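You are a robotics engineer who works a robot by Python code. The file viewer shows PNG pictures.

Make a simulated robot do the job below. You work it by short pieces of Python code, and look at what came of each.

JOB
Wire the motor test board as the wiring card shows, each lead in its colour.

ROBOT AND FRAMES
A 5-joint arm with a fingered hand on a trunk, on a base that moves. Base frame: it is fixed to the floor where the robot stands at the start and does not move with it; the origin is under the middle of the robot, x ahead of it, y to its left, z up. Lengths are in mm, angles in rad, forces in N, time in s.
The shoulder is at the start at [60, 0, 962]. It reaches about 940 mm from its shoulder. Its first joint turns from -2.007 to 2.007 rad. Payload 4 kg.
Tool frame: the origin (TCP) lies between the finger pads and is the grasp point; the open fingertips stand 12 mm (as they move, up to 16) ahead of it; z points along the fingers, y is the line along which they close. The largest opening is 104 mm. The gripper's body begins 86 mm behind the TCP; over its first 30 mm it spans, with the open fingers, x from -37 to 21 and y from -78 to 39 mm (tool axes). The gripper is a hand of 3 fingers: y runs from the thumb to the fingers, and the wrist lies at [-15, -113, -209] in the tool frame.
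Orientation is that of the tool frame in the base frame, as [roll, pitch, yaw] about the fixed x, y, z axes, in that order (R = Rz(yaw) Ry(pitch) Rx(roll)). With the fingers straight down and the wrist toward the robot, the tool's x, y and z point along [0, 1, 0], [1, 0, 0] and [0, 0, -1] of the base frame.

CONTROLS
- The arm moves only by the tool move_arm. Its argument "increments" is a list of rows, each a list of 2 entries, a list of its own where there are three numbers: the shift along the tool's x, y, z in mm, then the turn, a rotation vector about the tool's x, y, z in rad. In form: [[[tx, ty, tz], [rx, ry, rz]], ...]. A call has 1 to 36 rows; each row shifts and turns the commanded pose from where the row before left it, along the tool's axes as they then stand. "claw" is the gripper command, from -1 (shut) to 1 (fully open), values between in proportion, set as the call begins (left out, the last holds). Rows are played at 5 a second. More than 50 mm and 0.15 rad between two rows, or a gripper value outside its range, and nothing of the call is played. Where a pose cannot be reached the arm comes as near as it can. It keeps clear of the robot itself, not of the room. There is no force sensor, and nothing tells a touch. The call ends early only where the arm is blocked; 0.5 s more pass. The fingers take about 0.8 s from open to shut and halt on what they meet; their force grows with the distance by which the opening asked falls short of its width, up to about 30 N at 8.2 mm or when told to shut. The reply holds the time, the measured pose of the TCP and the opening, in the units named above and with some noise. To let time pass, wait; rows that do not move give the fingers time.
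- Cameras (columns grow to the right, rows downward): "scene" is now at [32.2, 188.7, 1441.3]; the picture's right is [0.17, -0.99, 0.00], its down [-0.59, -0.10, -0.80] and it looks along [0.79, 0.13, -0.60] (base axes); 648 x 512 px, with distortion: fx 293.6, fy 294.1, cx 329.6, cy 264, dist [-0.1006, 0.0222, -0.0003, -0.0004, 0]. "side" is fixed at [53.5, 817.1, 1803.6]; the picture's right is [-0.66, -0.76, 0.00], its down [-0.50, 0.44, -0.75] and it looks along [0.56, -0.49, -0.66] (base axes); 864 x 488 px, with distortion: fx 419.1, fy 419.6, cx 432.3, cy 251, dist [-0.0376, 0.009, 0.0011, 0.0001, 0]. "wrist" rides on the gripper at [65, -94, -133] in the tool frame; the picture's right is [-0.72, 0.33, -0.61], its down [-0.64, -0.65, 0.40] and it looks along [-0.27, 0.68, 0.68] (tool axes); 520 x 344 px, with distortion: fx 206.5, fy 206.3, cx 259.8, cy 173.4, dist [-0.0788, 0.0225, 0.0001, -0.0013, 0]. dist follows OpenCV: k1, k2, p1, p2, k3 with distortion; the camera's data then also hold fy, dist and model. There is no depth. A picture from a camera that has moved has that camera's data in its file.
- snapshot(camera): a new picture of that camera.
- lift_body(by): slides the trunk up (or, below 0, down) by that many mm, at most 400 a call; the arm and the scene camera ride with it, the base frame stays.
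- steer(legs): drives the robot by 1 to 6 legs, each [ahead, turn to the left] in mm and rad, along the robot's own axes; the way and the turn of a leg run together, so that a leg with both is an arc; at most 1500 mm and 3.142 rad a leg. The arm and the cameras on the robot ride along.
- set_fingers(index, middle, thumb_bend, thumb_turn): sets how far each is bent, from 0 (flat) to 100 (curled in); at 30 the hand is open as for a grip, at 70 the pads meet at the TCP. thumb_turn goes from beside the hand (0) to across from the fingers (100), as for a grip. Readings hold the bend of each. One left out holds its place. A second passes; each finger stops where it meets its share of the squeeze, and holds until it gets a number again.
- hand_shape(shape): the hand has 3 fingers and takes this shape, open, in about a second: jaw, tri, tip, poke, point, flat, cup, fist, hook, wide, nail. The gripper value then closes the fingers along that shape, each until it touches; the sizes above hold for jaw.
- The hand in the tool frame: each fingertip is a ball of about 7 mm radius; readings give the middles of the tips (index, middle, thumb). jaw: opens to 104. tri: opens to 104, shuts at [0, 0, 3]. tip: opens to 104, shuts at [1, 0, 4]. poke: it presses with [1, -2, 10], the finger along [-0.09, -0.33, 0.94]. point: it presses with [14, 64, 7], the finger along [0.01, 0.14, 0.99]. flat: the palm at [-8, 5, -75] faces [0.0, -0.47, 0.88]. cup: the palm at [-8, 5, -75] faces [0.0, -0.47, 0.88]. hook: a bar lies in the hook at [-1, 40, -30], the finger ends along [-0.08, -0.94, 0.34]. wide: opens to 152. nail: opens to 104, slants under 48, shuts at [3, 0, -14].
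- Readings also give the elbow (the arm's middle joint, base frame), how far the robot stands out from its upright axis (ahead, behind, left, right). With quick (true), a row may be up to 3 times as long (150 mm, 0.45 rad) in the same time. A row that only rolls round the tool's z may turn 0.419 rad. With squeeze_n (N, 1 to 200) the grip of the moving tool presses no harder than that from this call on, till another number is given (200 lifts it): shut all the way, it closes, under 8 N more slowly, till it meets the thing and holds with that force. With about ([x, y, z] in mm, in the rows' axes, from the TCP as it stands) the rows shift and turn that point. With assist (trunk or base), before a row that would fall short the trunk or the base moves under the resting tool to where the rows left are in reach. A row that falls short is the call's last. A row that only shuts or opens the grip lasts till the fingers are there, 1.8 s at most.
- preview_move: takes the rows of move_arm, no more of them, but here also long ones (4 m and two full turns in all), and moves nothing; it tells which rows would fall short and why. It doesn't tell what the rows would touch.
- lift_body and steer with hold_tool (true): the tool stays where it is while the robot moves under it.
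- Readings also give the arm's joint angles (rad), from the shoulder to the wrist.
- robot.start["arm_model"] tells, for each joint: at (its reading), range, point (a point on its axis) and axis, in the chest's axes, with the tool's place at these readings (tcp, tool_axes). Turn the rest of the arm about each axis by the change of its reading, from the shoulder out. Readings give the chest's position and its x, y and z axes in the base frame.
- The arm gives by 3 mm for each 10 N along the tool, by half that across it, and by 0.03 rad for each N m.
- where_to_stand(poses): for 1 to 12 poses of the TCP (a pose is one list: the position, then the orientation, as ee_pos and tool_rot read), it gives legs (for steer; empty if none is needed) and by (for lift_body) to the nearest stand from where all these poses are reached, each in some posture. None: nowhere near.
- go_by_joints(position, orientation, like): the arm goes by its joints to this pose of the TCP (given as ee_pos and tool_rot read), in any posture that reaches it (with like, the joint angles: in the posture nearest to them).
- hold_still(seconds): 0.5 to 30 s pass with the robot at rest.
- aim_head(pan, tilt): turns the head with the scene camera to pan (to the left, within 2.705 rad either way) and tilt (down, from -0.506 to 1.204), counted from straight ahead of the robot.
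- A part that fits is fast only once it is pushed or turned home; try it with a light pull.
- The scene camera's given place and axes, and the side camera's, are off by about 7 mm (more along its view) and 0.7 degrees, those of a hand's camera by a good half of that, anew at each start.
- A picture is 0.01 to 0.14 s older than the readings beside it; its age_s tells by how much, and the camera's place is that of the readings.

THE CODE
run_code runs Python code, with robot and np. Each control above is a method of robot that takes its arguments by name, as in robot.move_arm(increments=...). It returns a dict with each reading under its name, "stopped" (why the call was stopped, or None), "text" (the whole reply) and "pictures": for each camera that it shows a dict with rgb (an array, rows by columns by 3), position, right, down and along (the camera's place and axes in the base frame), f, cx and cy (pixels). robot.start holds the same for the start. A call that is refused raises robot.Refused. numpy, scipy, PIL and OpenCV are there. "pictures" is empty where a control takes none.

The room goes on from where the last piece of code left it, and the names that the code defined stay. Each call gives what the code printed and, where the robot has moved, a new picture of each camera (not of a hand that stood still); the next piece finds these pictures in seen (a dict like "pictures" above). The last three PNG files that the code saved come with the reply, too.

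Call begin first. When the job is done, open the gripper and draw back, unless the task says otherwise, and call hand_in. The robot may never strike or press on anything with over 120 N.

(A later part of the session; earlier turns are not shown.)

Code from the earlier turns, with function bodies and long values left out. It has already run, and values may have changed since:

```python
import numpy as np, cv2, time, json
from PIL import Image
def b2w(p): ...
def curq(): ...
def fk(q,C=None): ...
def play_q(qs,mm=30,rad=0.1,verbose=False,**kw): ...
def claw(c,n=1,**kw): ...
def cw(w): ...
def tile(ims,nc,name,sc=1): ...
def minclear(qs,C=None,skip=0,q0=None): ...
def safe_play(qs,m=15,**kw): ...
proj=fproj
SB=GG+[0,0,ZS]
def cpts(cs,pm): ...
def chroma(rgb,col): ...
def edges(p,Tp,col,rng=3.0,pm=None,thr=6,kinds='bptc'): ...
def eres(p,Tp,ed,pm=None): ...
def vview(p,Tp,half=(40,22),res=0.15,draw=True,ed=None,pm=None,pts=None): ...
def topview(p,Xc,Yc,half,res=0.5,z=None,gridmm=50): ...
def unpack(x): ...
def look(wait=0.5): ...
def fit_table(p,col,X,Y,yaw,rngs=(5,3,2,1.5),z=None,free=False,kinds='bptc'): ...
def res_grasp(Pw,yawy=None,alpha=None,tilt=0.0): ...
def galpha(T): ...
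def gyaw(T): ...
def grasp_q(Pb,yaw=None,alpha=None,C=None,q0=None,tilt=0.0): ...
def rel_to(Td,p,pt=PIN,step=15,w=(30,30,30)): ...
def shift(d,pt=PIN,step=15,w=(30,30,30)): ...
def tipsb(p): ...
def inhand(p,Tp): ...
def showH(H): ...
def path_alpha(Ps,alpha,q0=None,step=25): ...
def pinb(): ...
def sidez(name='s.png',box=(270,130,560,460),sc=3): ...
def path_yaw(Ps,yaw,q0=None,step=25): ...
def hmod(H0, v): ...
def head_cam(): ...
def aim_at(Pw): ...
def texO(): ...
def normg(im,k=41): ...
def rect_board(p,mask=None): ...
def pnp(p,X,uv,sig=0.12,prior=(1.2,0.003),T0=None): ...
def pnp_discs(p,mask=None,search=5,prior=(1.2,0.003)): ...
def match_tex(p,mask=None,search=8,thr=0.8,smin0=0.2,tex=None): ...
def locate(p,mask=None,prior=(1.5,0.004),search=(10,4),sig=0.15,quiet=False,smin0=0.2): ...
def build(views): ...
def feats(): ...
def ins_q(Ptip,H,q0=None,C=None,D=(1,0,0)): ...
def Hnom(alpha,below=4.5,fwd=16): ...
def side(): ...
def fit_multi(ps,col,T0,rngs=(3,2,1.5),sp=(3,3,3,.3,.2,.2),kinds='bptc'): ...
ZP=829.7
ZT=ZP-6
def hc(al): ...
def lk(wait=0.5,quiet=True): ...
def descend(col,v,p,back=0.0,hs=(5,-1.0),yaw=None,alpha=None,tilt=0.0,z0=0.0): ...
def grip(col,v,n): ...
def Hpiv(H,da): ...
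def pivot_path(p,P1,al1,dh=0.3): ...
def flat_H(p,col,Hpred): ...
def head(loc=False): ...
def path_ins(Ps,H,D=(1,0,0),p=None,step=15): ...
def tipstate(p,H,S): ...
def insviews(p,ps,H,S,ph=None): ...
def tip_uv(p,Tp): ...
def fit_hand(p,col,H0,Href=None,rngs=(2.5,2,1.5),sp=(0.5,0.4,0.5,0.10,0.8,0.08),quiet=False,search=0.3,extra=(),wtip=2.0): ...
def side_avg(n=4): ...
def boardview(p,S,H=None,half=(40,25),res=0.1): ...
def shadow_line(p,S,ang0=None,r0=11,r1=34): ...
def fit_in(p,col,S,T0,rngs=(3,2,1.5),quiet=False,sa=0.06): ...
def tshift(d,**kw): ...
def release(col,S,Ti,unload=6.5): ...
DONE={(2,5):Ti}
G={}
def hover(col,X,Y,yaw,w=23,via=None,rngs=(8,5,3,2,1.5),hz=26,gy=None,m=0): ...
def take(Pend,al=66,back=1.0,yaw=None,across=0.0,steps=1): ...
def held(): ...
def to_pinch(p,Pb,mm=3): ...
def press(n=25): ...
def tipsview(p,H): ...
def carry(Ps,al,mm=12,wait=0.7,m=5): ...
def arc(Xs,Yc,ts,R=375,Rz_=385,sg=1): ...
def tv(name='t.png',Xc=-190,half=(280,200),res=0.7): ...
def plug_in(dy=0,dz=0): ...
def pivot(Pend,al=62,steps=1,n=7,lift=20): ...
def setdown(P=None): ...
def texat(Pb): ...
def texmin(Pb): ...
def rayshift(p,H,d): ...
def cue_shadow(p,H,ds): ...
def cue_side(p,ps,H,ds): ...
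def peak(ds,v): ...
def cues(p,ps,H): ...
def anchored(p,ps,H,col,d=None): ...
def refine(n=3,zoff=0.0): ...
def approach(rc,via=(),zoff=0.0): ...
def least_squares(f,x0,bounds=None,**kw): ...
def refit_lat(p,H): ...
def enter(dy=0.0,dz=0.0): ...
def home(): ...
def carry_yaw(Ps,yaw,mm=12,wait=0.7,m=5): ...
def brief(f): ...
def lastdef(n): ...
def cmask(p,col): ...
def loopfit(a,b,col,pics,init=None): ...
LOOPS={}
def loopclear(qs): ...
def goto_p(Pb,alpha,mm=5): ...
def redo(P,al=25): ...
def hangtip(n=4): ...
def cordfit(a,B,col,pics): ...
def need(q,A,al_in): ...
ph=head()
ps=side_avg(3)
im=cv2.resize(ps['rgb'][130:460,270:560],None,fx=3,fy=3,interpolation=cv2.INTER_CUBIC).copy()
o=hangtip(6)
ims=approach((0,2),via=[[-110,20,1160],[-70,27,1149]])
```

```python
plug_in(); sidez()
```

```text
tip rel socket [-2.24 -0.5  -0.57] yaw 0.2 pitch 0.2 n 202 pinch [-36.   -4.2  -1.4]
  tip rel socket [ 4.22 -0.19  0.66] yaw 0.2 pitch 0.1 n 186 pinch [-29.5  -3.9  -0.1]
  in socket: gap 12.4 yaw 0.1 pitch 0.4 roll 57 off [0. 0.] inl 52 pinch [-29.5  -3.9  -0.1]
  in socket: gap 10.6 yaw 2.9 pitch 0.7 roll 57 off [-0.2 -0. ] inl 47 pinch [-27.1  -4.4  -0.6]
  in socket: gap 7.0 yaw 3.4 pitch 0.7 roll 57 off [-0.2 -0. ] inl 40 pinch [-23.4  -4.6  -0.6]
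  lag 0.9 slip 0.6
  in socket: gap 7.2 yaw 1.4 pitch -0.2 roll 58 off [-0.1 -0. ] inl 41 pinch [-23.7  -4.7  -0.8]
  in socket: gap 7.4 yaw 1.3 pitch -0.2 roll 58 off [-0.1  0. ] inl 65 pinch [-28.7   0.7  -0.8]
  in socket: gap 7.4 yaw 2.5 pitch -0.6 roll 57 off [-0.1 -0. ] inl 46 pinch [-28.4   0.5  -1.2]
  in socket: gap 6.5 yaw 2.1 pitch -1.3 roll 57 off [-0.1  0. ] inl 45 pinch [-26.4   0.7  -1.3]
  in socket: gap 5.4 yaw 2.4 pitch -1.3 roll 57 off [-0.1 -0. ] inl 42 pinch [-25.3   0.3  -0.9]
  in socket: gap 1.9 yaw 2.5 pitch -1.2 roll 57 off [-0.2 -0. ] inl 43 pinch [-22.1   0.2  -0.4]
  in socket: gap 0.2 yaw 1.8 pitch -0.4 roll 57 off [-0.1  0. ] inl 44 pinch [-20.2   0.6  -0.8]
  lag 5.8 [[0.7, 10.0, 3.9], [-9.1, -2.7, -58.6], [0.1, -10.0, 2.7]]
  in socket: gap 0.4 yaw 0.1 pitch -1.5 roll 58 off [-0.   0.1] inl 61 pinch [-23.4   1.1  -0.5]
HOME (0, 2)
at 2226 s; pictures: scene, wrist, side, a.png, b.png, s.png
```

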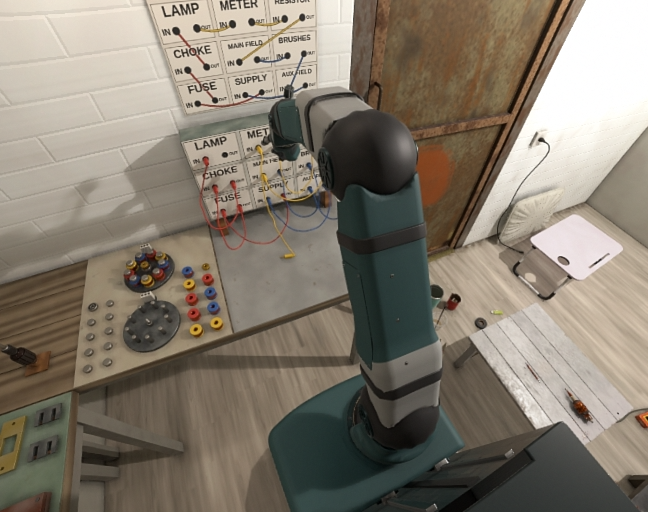

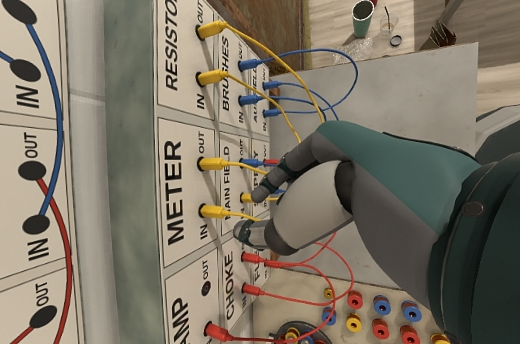

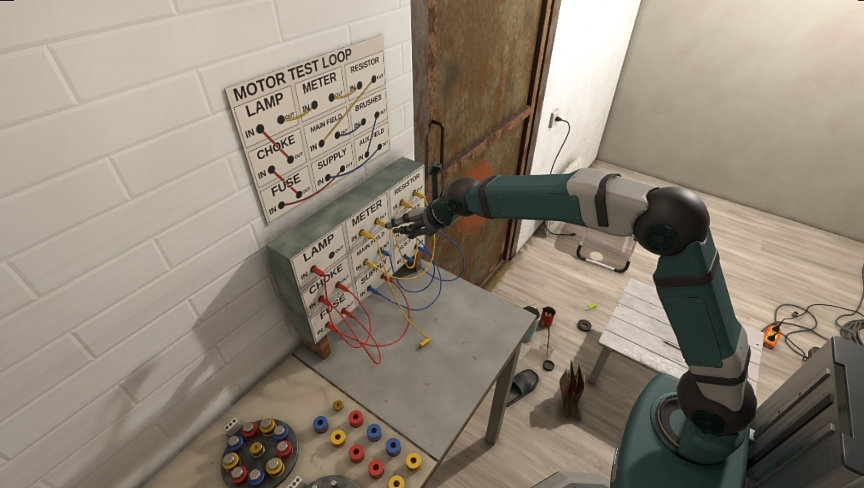

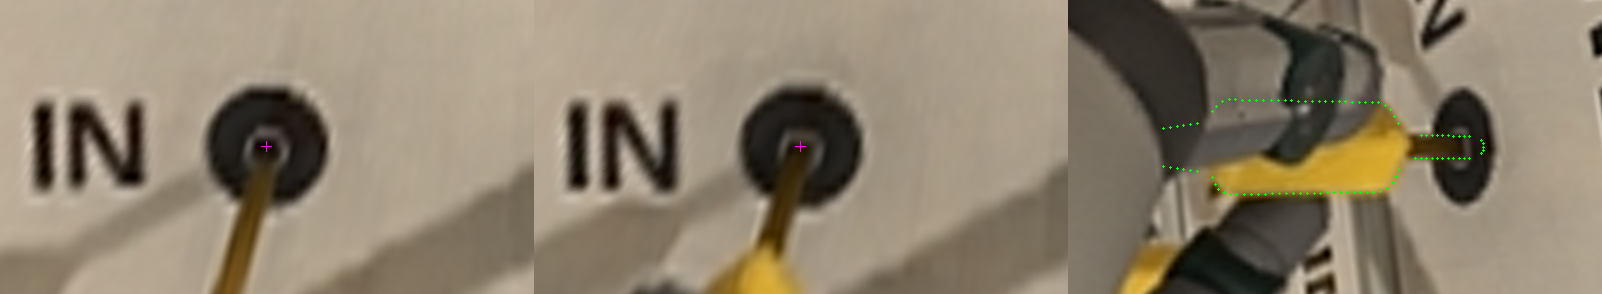

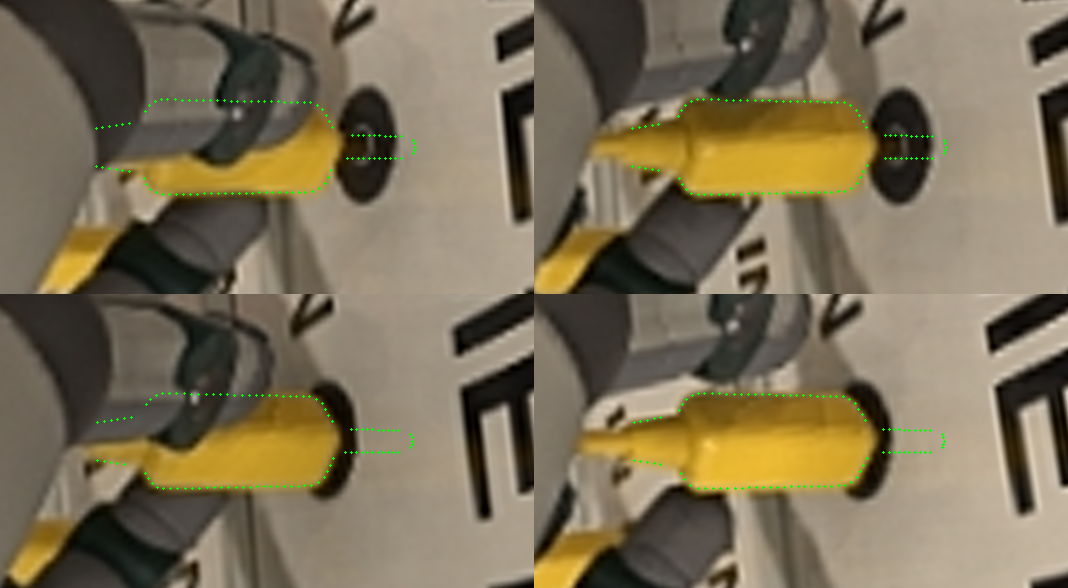

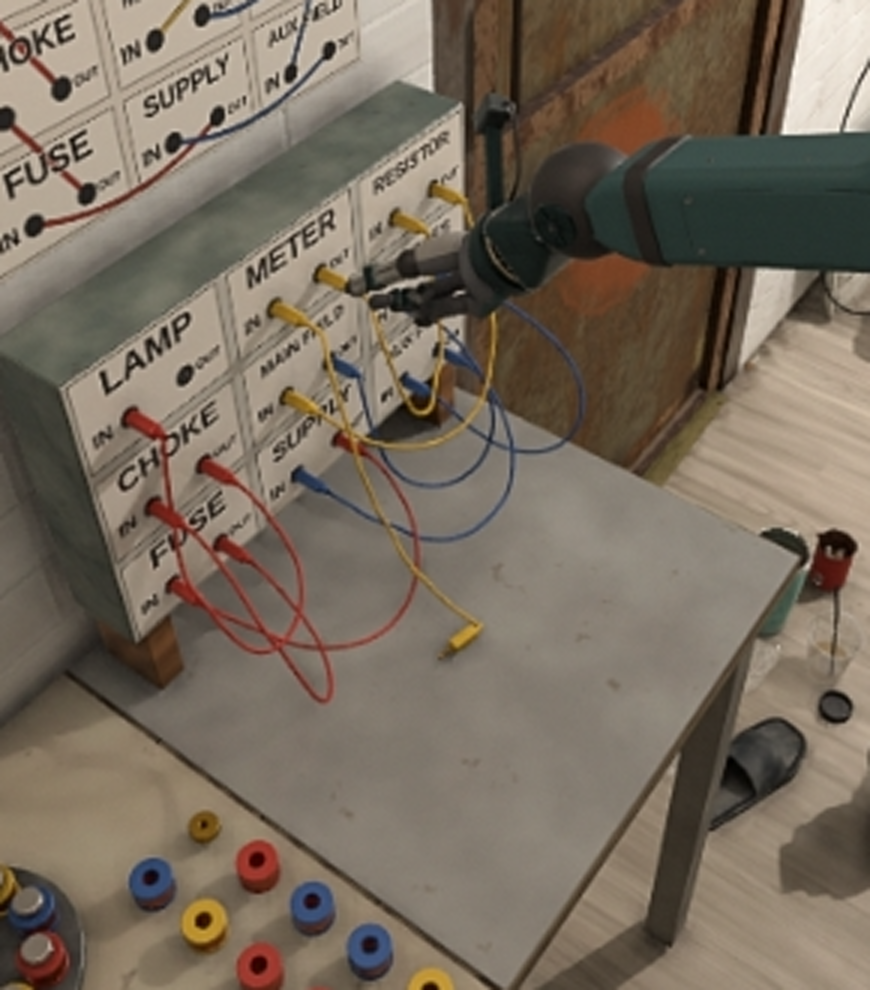

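```python
play_q(shift([-40,0,15]),mm=12)
ph=head();ps=side_avg(3)
q=grasp_q([-265,30,960],alpha=0.3);safe_play([grasp_q([-235,30,1150],alpha=0.9),q],mm=22)
pw=lk();print(pw['n'])
v,Tp=fit_table(pw,'yellow',-185,19,np.radians(81),rngs=(5,3,2,1.5))
rear=np.r_[v[:2]-22*np.array([np.cos(v[2]),np.sin(v[2])]),ZP]
CORD=cordfit((0,2),rear,'yellow',[ph,ps,pw]);print(CORD[::5].round(0))
```

```text
90
plug at [-185.7   20.5] yaw [78.7  0.   0. ] inl 90 / 108 med 0.21
cost 196 len 464 straight 351
[[ -40.   29. 1146.]
 [ -71.   38. 1096.]
 [-100.   50. 1030.]
 [-106.   53. 1026.]
 [-100.   50. 1052.]
 [ -94.   48. 1070.]
 [ -96.   49. 1057.]
 [-107.   49. 1019.]
 [-123.   46.  969.]
 [-144.   36.  919.]
 [-166.   21.  876.]
 [-183.    7.  844.]]
at 2233 s; pictures: scene, wrist, side
```

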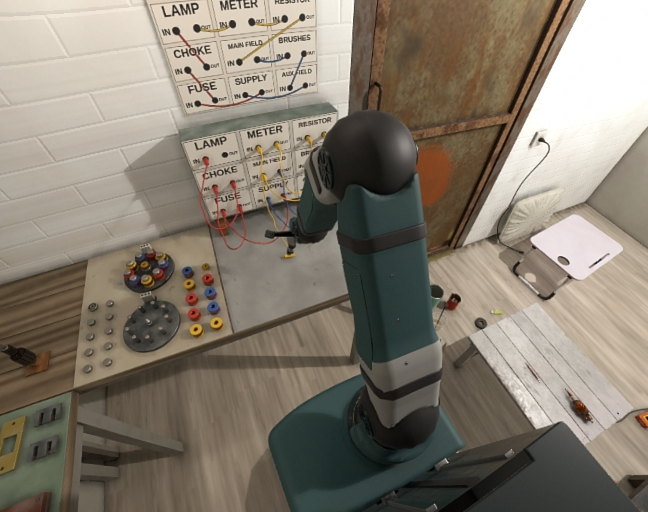

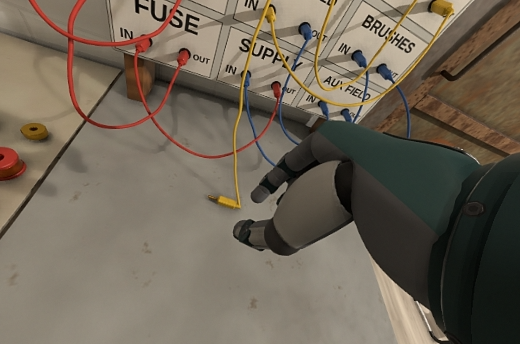

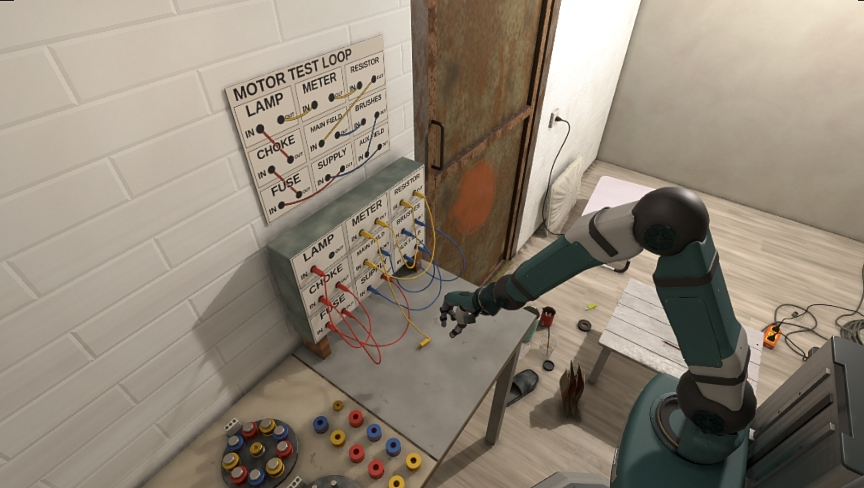

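```python
claw(cw(21),squeeze_n=10)
qs=path_alpha([[-240,70,ZT+60],[-222,68,ZT+28],[-194,58,ZT+24],[-186,24,ZT+22]],np.radians(9));print(loopclear(qs),minclear(qs));safe_play(qs,m=5,mm=8)
p=lk();v,Tp=fit_table(p,'yellow',*v,rngs=(6,4,3,2,1.5));G.update(col='yellow',v=v,p=p,Tp=Tp)
tile([vview(p,Tp,half=(54,36),res=0.2)],1,'a.png');sidez(box=(360,230,500,390),sc=6)
```

```text
(9.1, 'pip', ((2, 3), (2, 0))) {'board': (146.4, 'mcp'), 'wall': (231.4, 'pip'), 'table': (13.8, 'idx'), 'spools': (186.3, 'cam'), 'feet': (213.9, 'pip')}
plug at [-185.5   20.9] yaw [79.5  0.   0. ] inl 71 / 105 med 0.06
at 2240 s; pictures: scene, wrist, side, a.png, s.png
```

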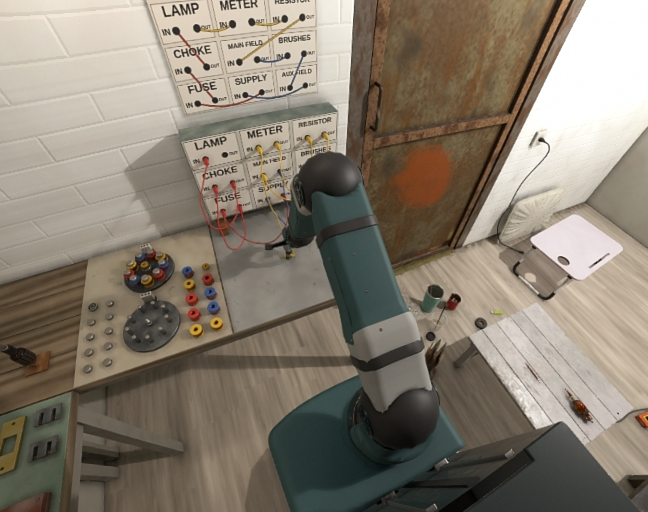

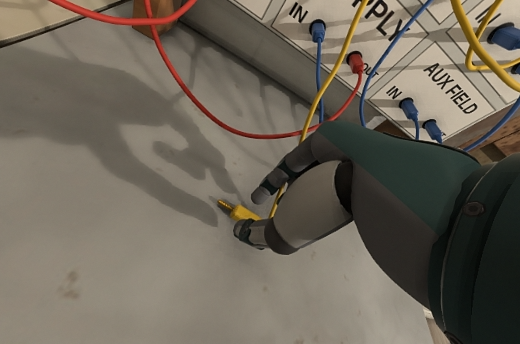

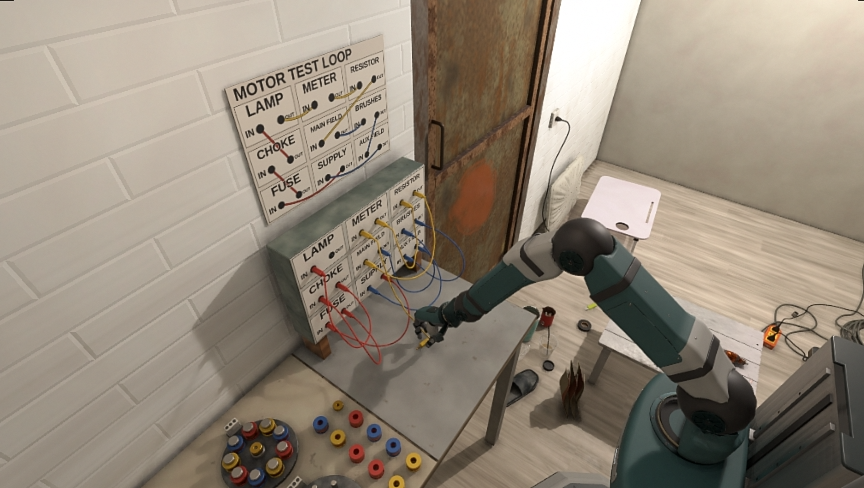

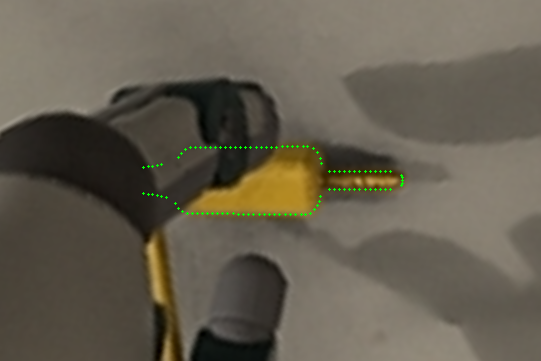

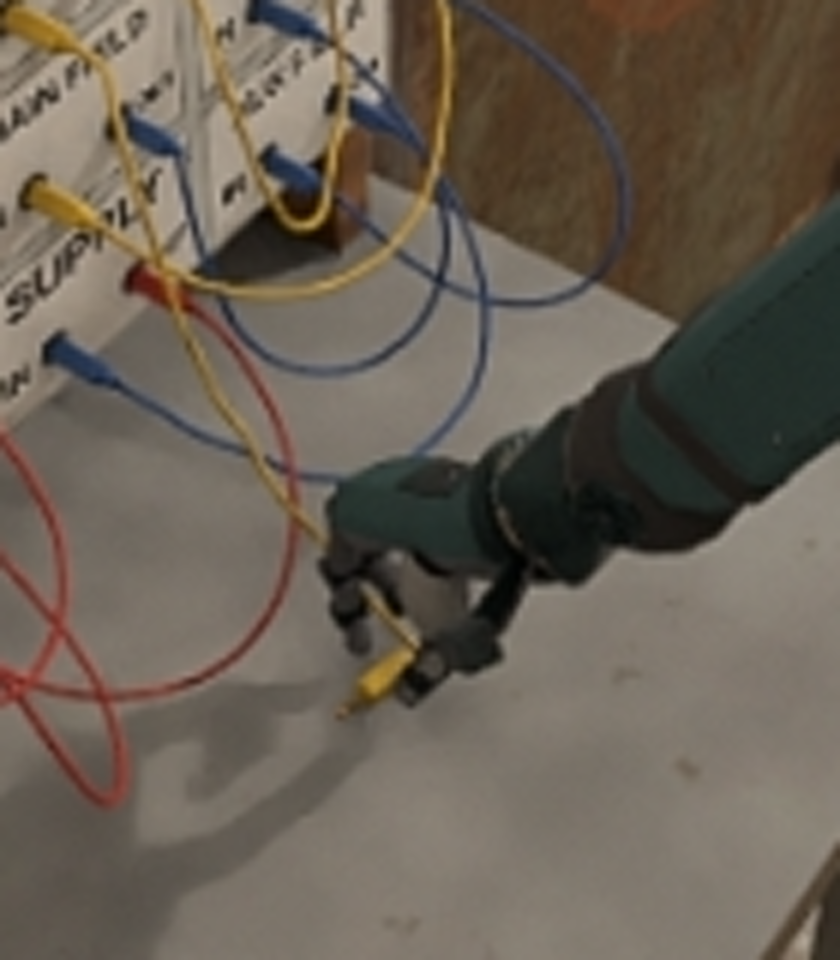

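```python
ims=take(None,back=0.0,yaw=75); tile(ims,2,'a.png')
A=SB[(0,2)]+[-40,0,0];p=G['p']
for Pe in [(-150,35),(-140,35),(-134,28),(-134,45),(-130,55),(-125,35)]:
    qs=pivot_path(p,Pe,62,0.4)
    print(Pe,[round(need(q,A,galpha(fk(q)))) for q in qs[::4]+qs[-1:]],loopclear(qs))
print(need(curq(),A,8))
```

```text
plug at [-185.7   20.8] yaw [79.3  0.   0. ] inl 77 / 105 med 0.08
  n 27 pinch along -0.5 across -0.3 height 15.8 alpha 9.8 skew -4.4
plug at [-185.9   20.8] yaw [79.6  0.   0. ] inl 80 / 105 med 0.1
  n 26 pinch along -0.4 across -0.5 height 9.4 alpha 9.8 skew -4.6
  tips [1.3, 9.3, 5.7] [-0.1, -14.3, 3.3]
plug at [-187.1   21. ] yaw [79.6  0.   0. ] inl 68 / 105 med 0.09
  in hand: centre [ 0.2 -1.6  7.2] tip [31.  -4.1 12.5] alpha 9.8 skew -4.5 roll 0.1
(-150, 35) [372, 371, 371, 373, 376, 376] (17.8, 'i3', ((2, 3), (2, 0)))
(-140, 35) [371, 370, 369, 371, 373, 373] (17.1, 'i3', ((2, 5), (2, 2)))
(-134, 28) [371, 369, 369, 370, 373, 373] (12.8, 'i3', ((2, 5), (2, 2)))
(-134, 45) [371, 369, 368, 368, 370, 370] (16.7, 'i3', ((2, 3), (2, 0)))
(-130, 55) [371, 368, 367, 367, 368, 368] (16.2, 'i3', ((2, 3), (2, 0)))
(-125, 35) [371, 368, 367, 367, 369, 369] (10.4, 'i3', ((2, 5), (2, 2)))
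372.9205517791415
at 2245 s; pictures: scene, wrist, side, a.png
```

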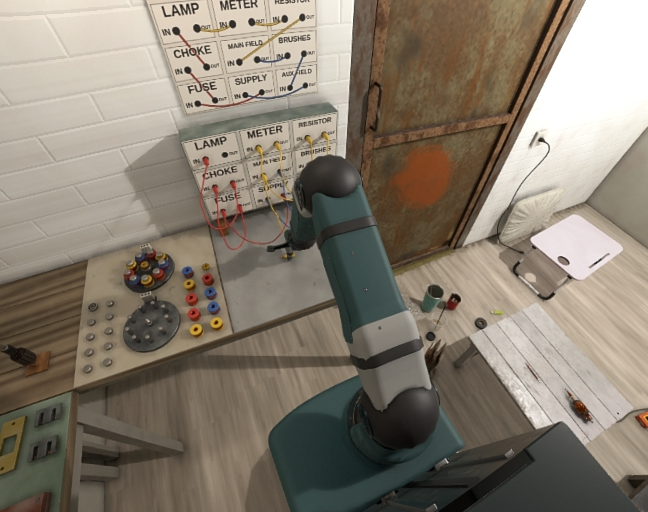

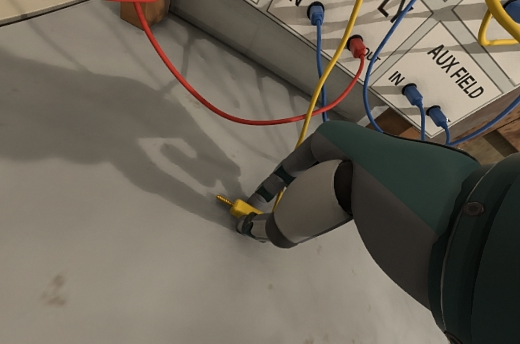

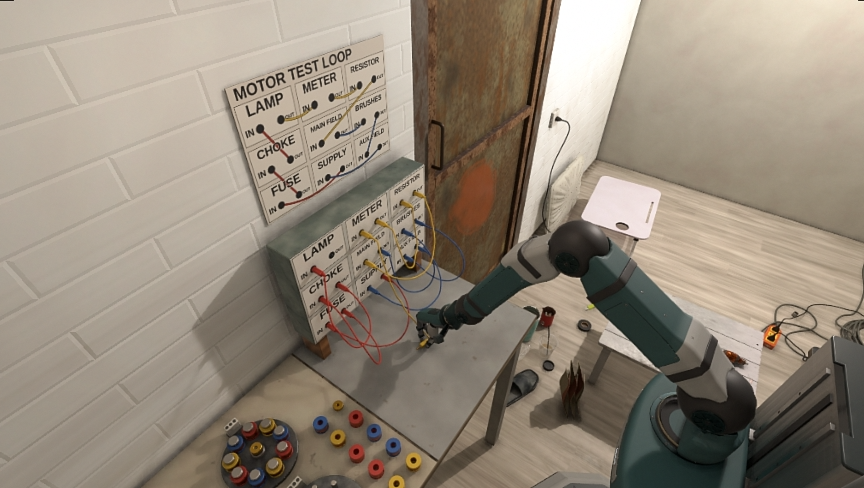

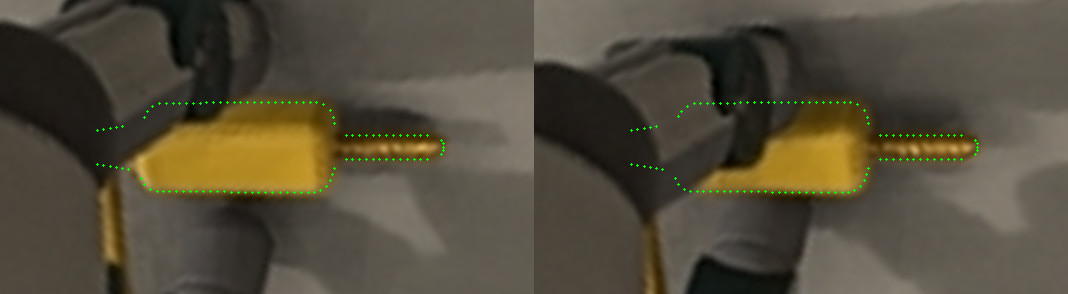

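```python
ims=pivot((-134,43),lift=6); tile(ims,3,'a.png');sidez(box=(360,230,500,390),sc=6)
```

```text
plug at [-133.1   44.8] yaw [39.7  0.   0. ] inl 56 / 84 med 0.08
  in hand: centre [-0.7 -1.3  7.1] tip [13.9 -1.7 34.8] alpha 62.0 skew -0.7 roll -0.1
  n 34 height 8.9
  tips in plug frame: index [-15.4 -10.6   2.4] thumb [-17.4  12.5   3.8] dist 23.2 bend [67.0, 98.0, 67.0, 100.0]
  fit 58/84  in hand: centre [-0.5 -1.4  6.7] tip [14.7 -2.5 34. ] alpha 60.8 skew -1.9 roll 2.1
  tips in plug frame: index [-16.6 -11.    2.2] thumb [-16.3  11.1   3.7] dist 22.1 bend [67.0, 100.0, 67.0, 100.0]
  fit 62/88  in hand: centre [-0.8 -1.7  6.7] tip [16.7 -3.2 32.6] alpha 56.0 skew -2.7 roll 3.2
  tips in plug frame: index [-16.5 -11.2   2.7] thumb [-17.2  12.2   1.2] dist 23.5 bend [67.0, 100.0, 67.0, 100.0]
grip ok True
at 2257 s; pictures: scene, wrist, side, a.png, s.png
```

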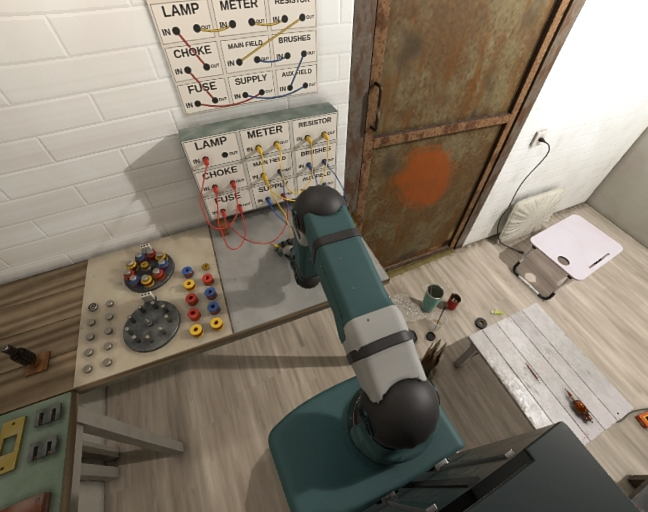

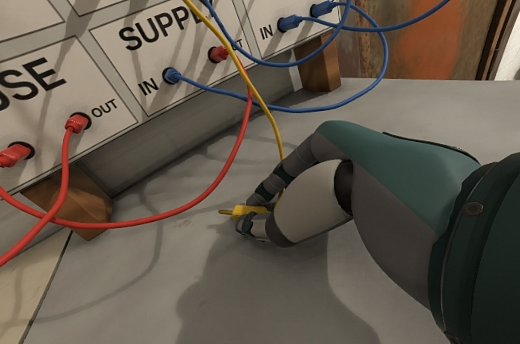

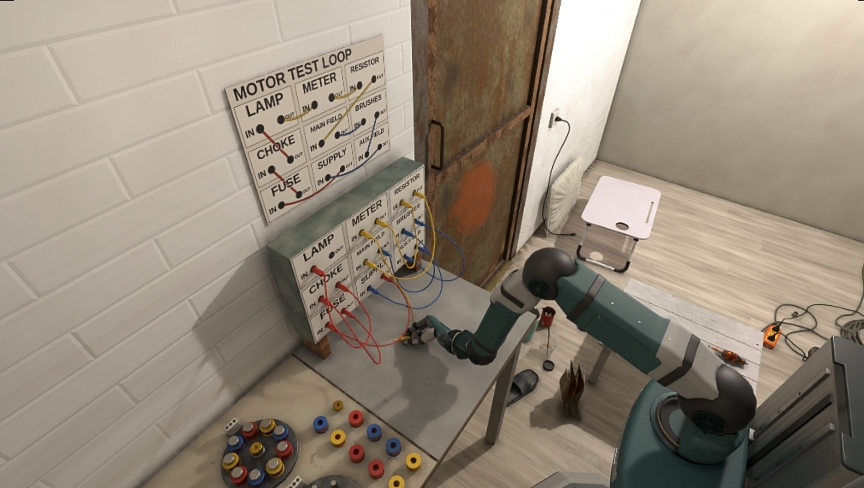

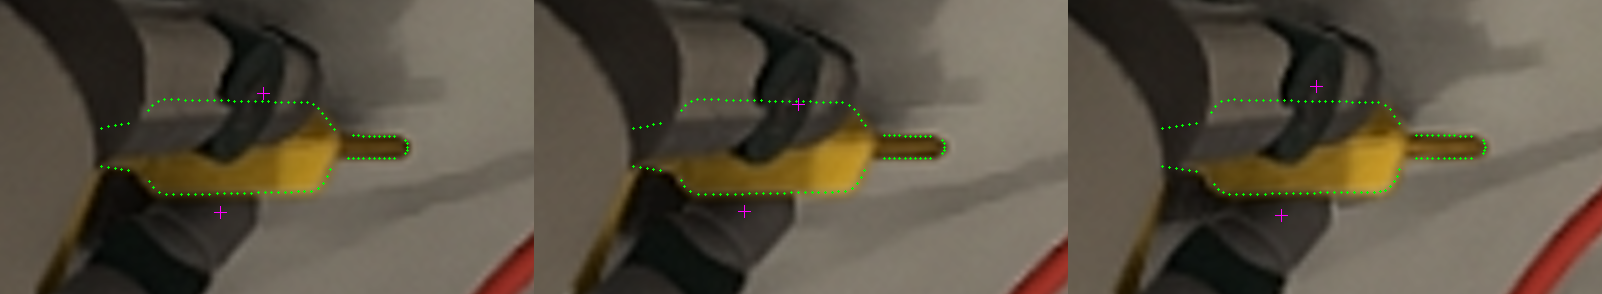

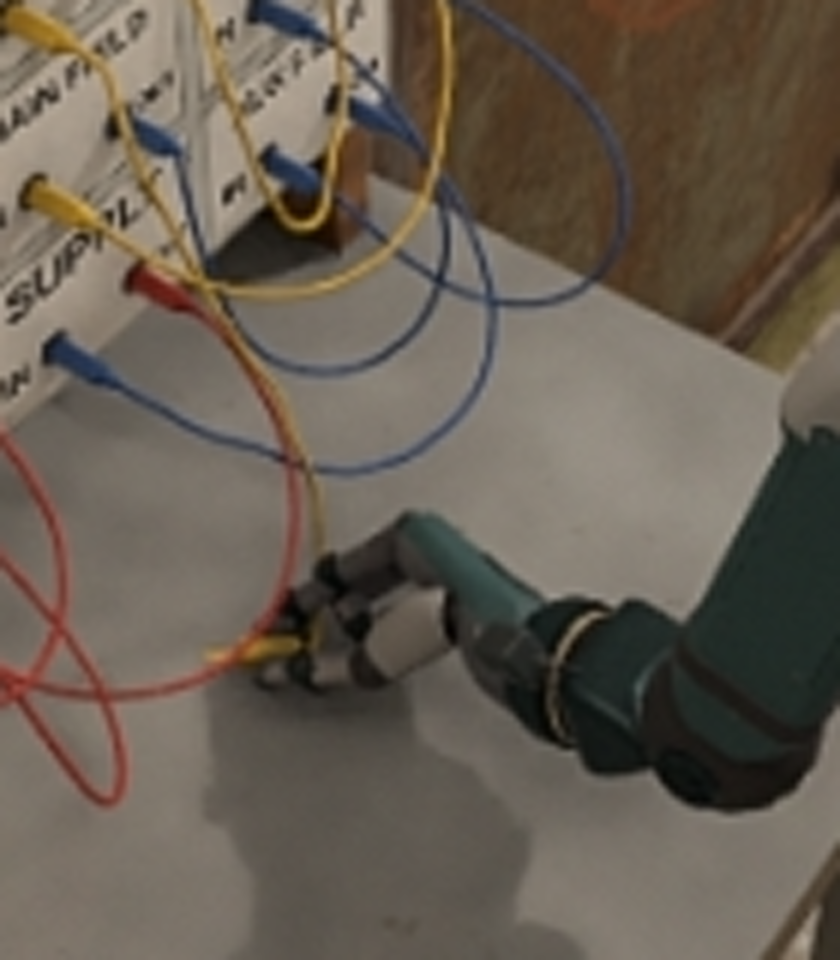

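```python
Ps=[[-162,38,ZT+27],[-202,34,ZT+48],[-222,35,ZT+110]]
qs=path_alpha(Ps,np.radians(62),step=15);print([round(need(q,A,57)) for q in qs],loopclear(qs))
r=carry(Ps,62,mm=6)
r=carry([[-222,55,1050],[-195,105,1140]],72,mm=10)
ims=approach((0,1),via=[[-100,128,1152]])
tile(ims,3,'c.png');sidez()
```

```text
[366, 364, 363, 362, 363, 358, 349, 340, 332, 324] (26.4, 'i3', ((2, 5), (2, 2)))
  fit 59/88  in hand: centre [-0.8 -1.7  6.7] tip [16.8 -3.  32.6] alpha 55.9 skew -2.5 roll 3.4
  at [-223.   37.  937.] tips dist 23.5
  fit 63/88  in hand: centre [-0.7 -1.6  6.7] tip [16.9 -3.1 32.5] alpha 55.7 skew -2.6 roll 3.4
  at [-194.  104. 1139.] tips dist 23.5
{'board': (50.0, 'th'), 'wall': (135.0, 'th'), 'table': (292.9, 'mpip'), 'spools': (304.9, 'idx'), 'feet': (230.0, 'idx')} [-0.094  0.606  1.391  0.453  2.503]
  fit 63/88  in hand: centre [-0.8 -1.7  6.7] tip [16.9 -3.3 32.5] alpha 55.5 skew -2.9 roll 3.1
  tip rel socket [-28.25   1.1    0.76] yaw 0.1 pitch 0.1 n 201 pinch [-61.6  -2.4   0.8]
  fit 62/88  in hand: centre [-0.8 -1.7  6.7] tip [16.7 -3.1 32.7] alpha 56.0 skew -2.5 roll 2.8
  tip rel socket [-7.32  0.25 -1.28] yaw 0.2 pitch -0.5 n 164 pinch [-40.7  -3.3  -0.9]
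  cues toward camera: shadow 0.2 (0.17)  side chroma 1.9 (18)  side blue 2.0 (66)
  fit 62/88  in hand: centre [-0.9 -1.9  6.2] tip [17.  -3.5 31.8] alpha 55.1 skew -3.0 roll 3.0
  tip rel socket [-7.84 -0.11 -0.49] yaw -0.3 pitch 0.4 n 164 pinch [-40.7  -3.3  -0.9]
  fit 64/89  in hand: centre [-0.9 -1.9  6.2] tip [16.5 -3.1 32.2] alpha 56.3 skew -2.3 roll 3.1
  cues toward camera: shadow -0.0 (0.16)  side chroma 1.9 (18)  side blue 2.0 (64)
  fit 62/87  in hand: centre [-0.7 -2.3  5.5] tip [16.7 -3.5 31.5] alpha 56.2 skew -2.3 roll 4.2
  tip rel socket [-6.15  0.29 -0.18] yaw 0.3 pitch -1.2 n 161 pinch [-38.6  -3.   -0.3]
at 2280 s; pictures: scene, wrist, side, s.png
```

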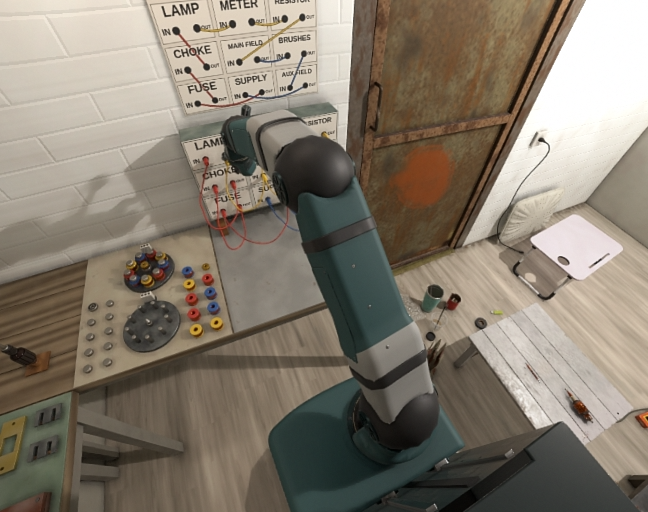

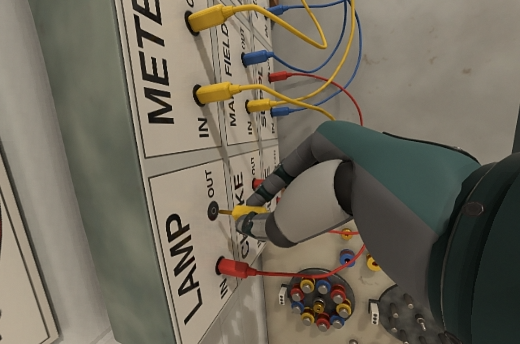

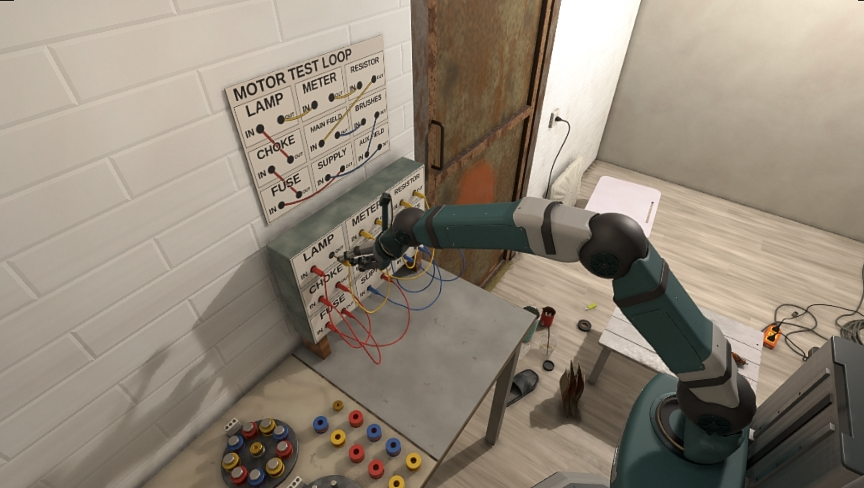

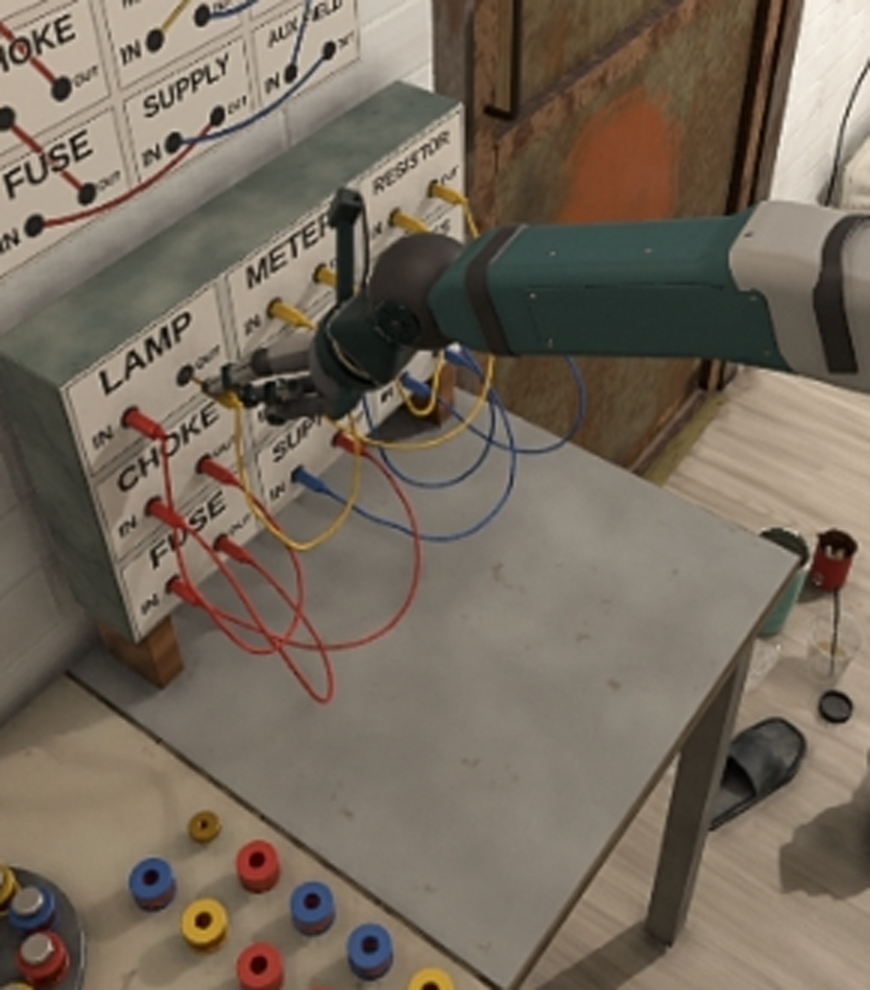

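```python
plug_in(); sidez()
```

```text
tip rel socket [-1.7   0.04  0.51] yaw 0.0 pitch -0.0 n 134 pinch [-34.2  -3.1  -0.3]
  tip rel socket [ 3.84 -0.73 -0.07] yaw 0.0 pitch -0.1 n 144 pinch [-28.7  -3.8  -0.9]
  in socket: gap 12.7 yaw 1.2 pitch -0.3 roll 64 off [-0.2 -0. ] inl 50 pinch [-28.7  -3.8  -0.9]
  in socket: gap 10.9 yaw 1.8 pitch 0.2 roll 63 off [-0.2 -0. ] inl 47 pinch [-26.7  -3.7  -1.1]
  in socket: gap 6.5 yaw 1.7 pitch 0.2 roll 64 off [-0.2 -0. ] inl 38 pinch [-22.4  -3.4  -0.9]
  lag 0.7 slip 0.1
  in socket: gap 6.6 yaw 0.7 pitch -0.3 roll 62 off [-0.2 -0. ] inl 40 pinch [-22.3  -3.2  -1. ]
  in socket: gap 6.8 yaw 1.0 pitch -1.2 roll 62 off [-0.1 -0. ] inl 45 pinch [-27.5  -1.8  -0.6]
  in socket: gap 7.2 yaw 1.4 pitch -2.9 roll 65 off [-0.2  0. ] inl 62 pinch [-28.5   1.1   0.3]
  in socket: gap 6.7 yaw 1.1 pitch -3.8 roll 65 off [-0.  0.] inl 45 pinch [-28.4   0.7  -0.1]
  in socket: gap 6.2 yaw 0.7 pitch -4.1 roll 65 off [0. 0.] inl 45 pinch [-27.    0.8   0.1]
  in socket: gap 4.9 yaw 0.9 pitch -4.2 roll 64 off [-0.  0.] inl 42 pinch [-25.4   0.7   0. ]
  in socket: gap 2.3 yaw 0.8 pitch -3.9 roll 64 off [-0.  0.] inl 42 pinch [-23.    0.7  -0. ]
  in socket: gap 0.3 yaw 0.5 pitch -3.2 roll 64 off [-0.  0.] inl 42 pinch [-21.    0.7   0.1]
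  lag 6.6 [[0.9, 9.9, 4.3], [-9.1, -1.7, -57.5], [-0.5, -10.1, 2.1]]
  in socket: gap 0.6 yaw 0.5 pitch -3.1 roll 65 off [-0.1  0.1] inl 60 pinch [-23.6   1.5   0.4]
HOME (0, 1)
at 2306 s; pictures: scene, wrist, side, a.png, b.png, s.png
```

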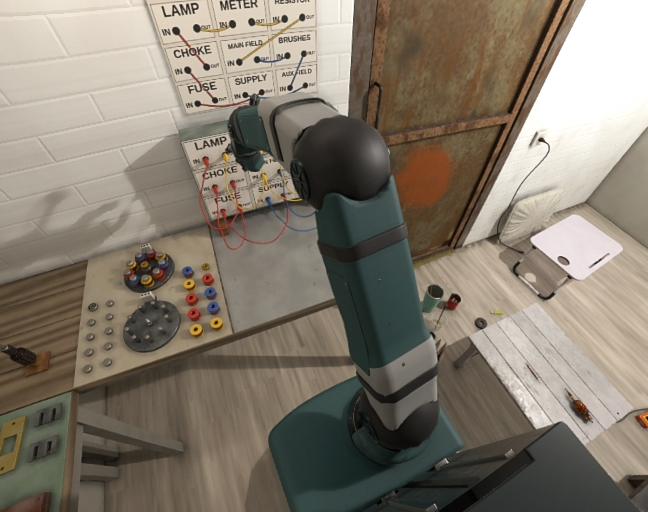

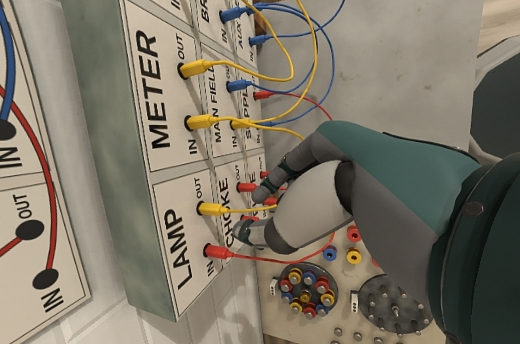

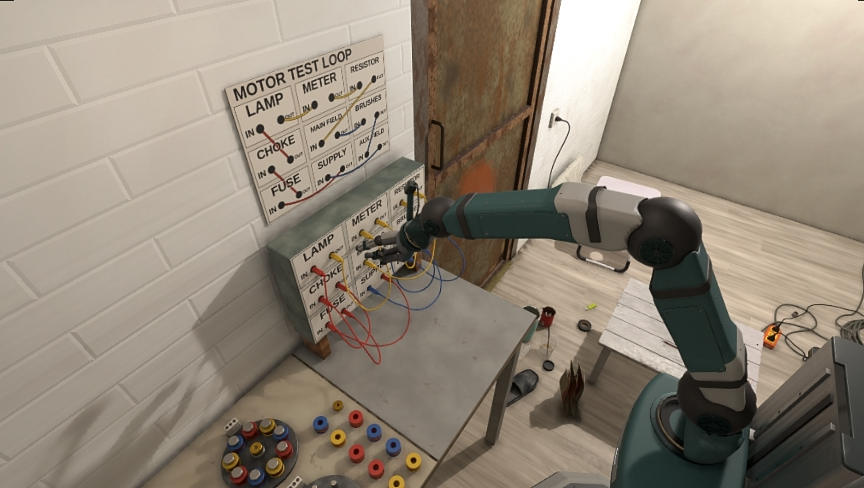

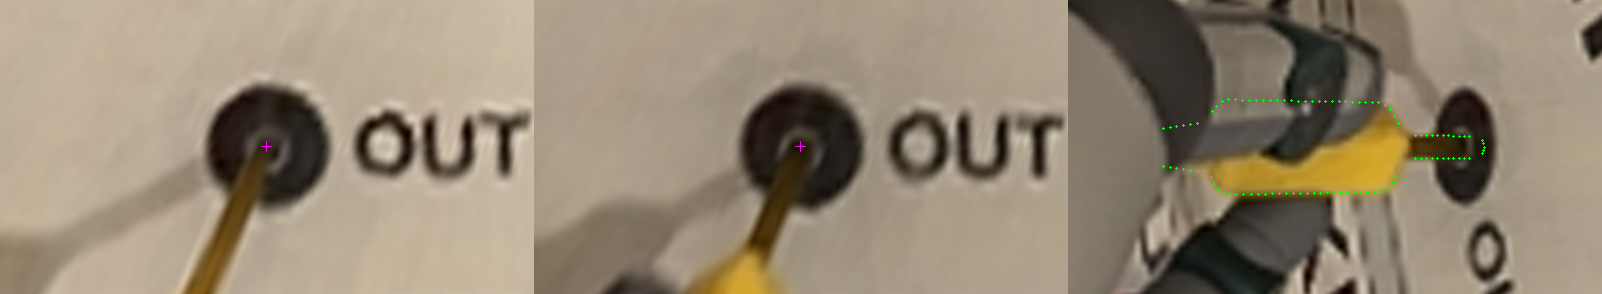

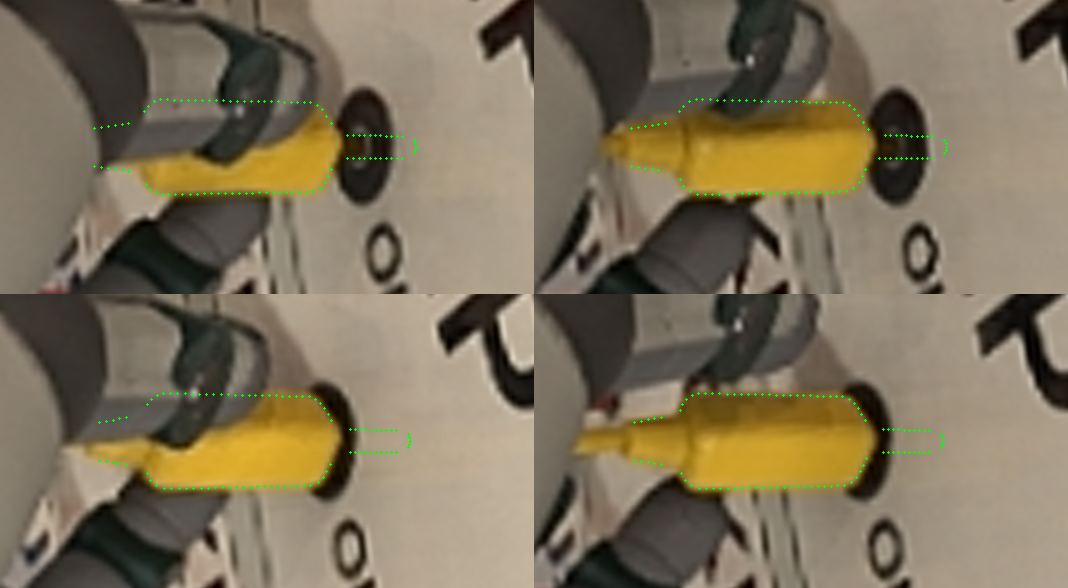

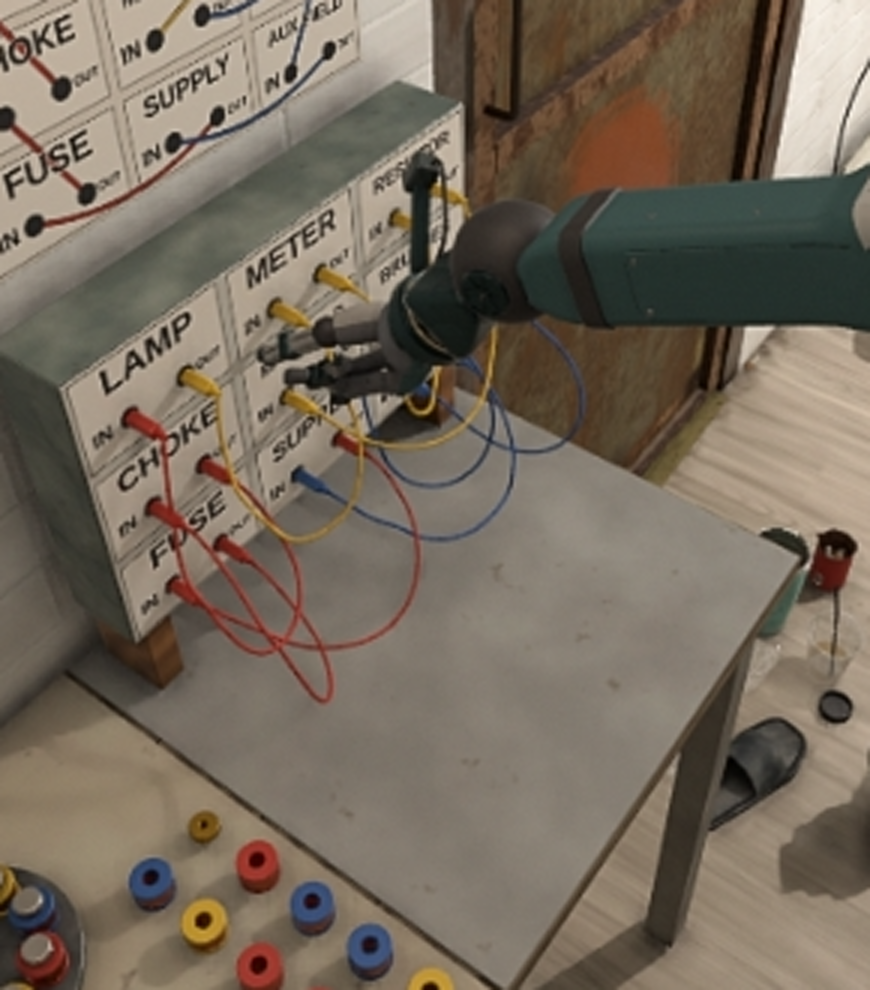

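```python
COL={(2,5):'blue',(2,2):'blue',(2,3):'red',(2,0):'red',(2,1):'red',(1,0):'red',(2,4):'blue',(1,5):'blue',(1,4):'blue',(1,3):'blue',(0,3):'yellow',(0,4):'yellow',(1,2):'yellow',(0,5):'yellow',(1,1):'red',(0,0):'red',(0,2):'yellow',(0,1):'yellow'}
print(len(DONE))
play_q(shift([-40,0,25]),mm=12)
VP=[]
for Y in (210,110,10,-90,-170):
    qs=path_ins([[-115,Y,1215]],G['H']);safe_play(qs,m=15,mm=15);p=lk(0.8);VP.append(p);print(Y,p['n'])
tile([p['rgb'] for p in VP],3,'a.png')
```

```text
18
210 185
110 297
10 350
-90 263
-170 189
at 2320 s; pictures: scene, wrist, side, a.png
```

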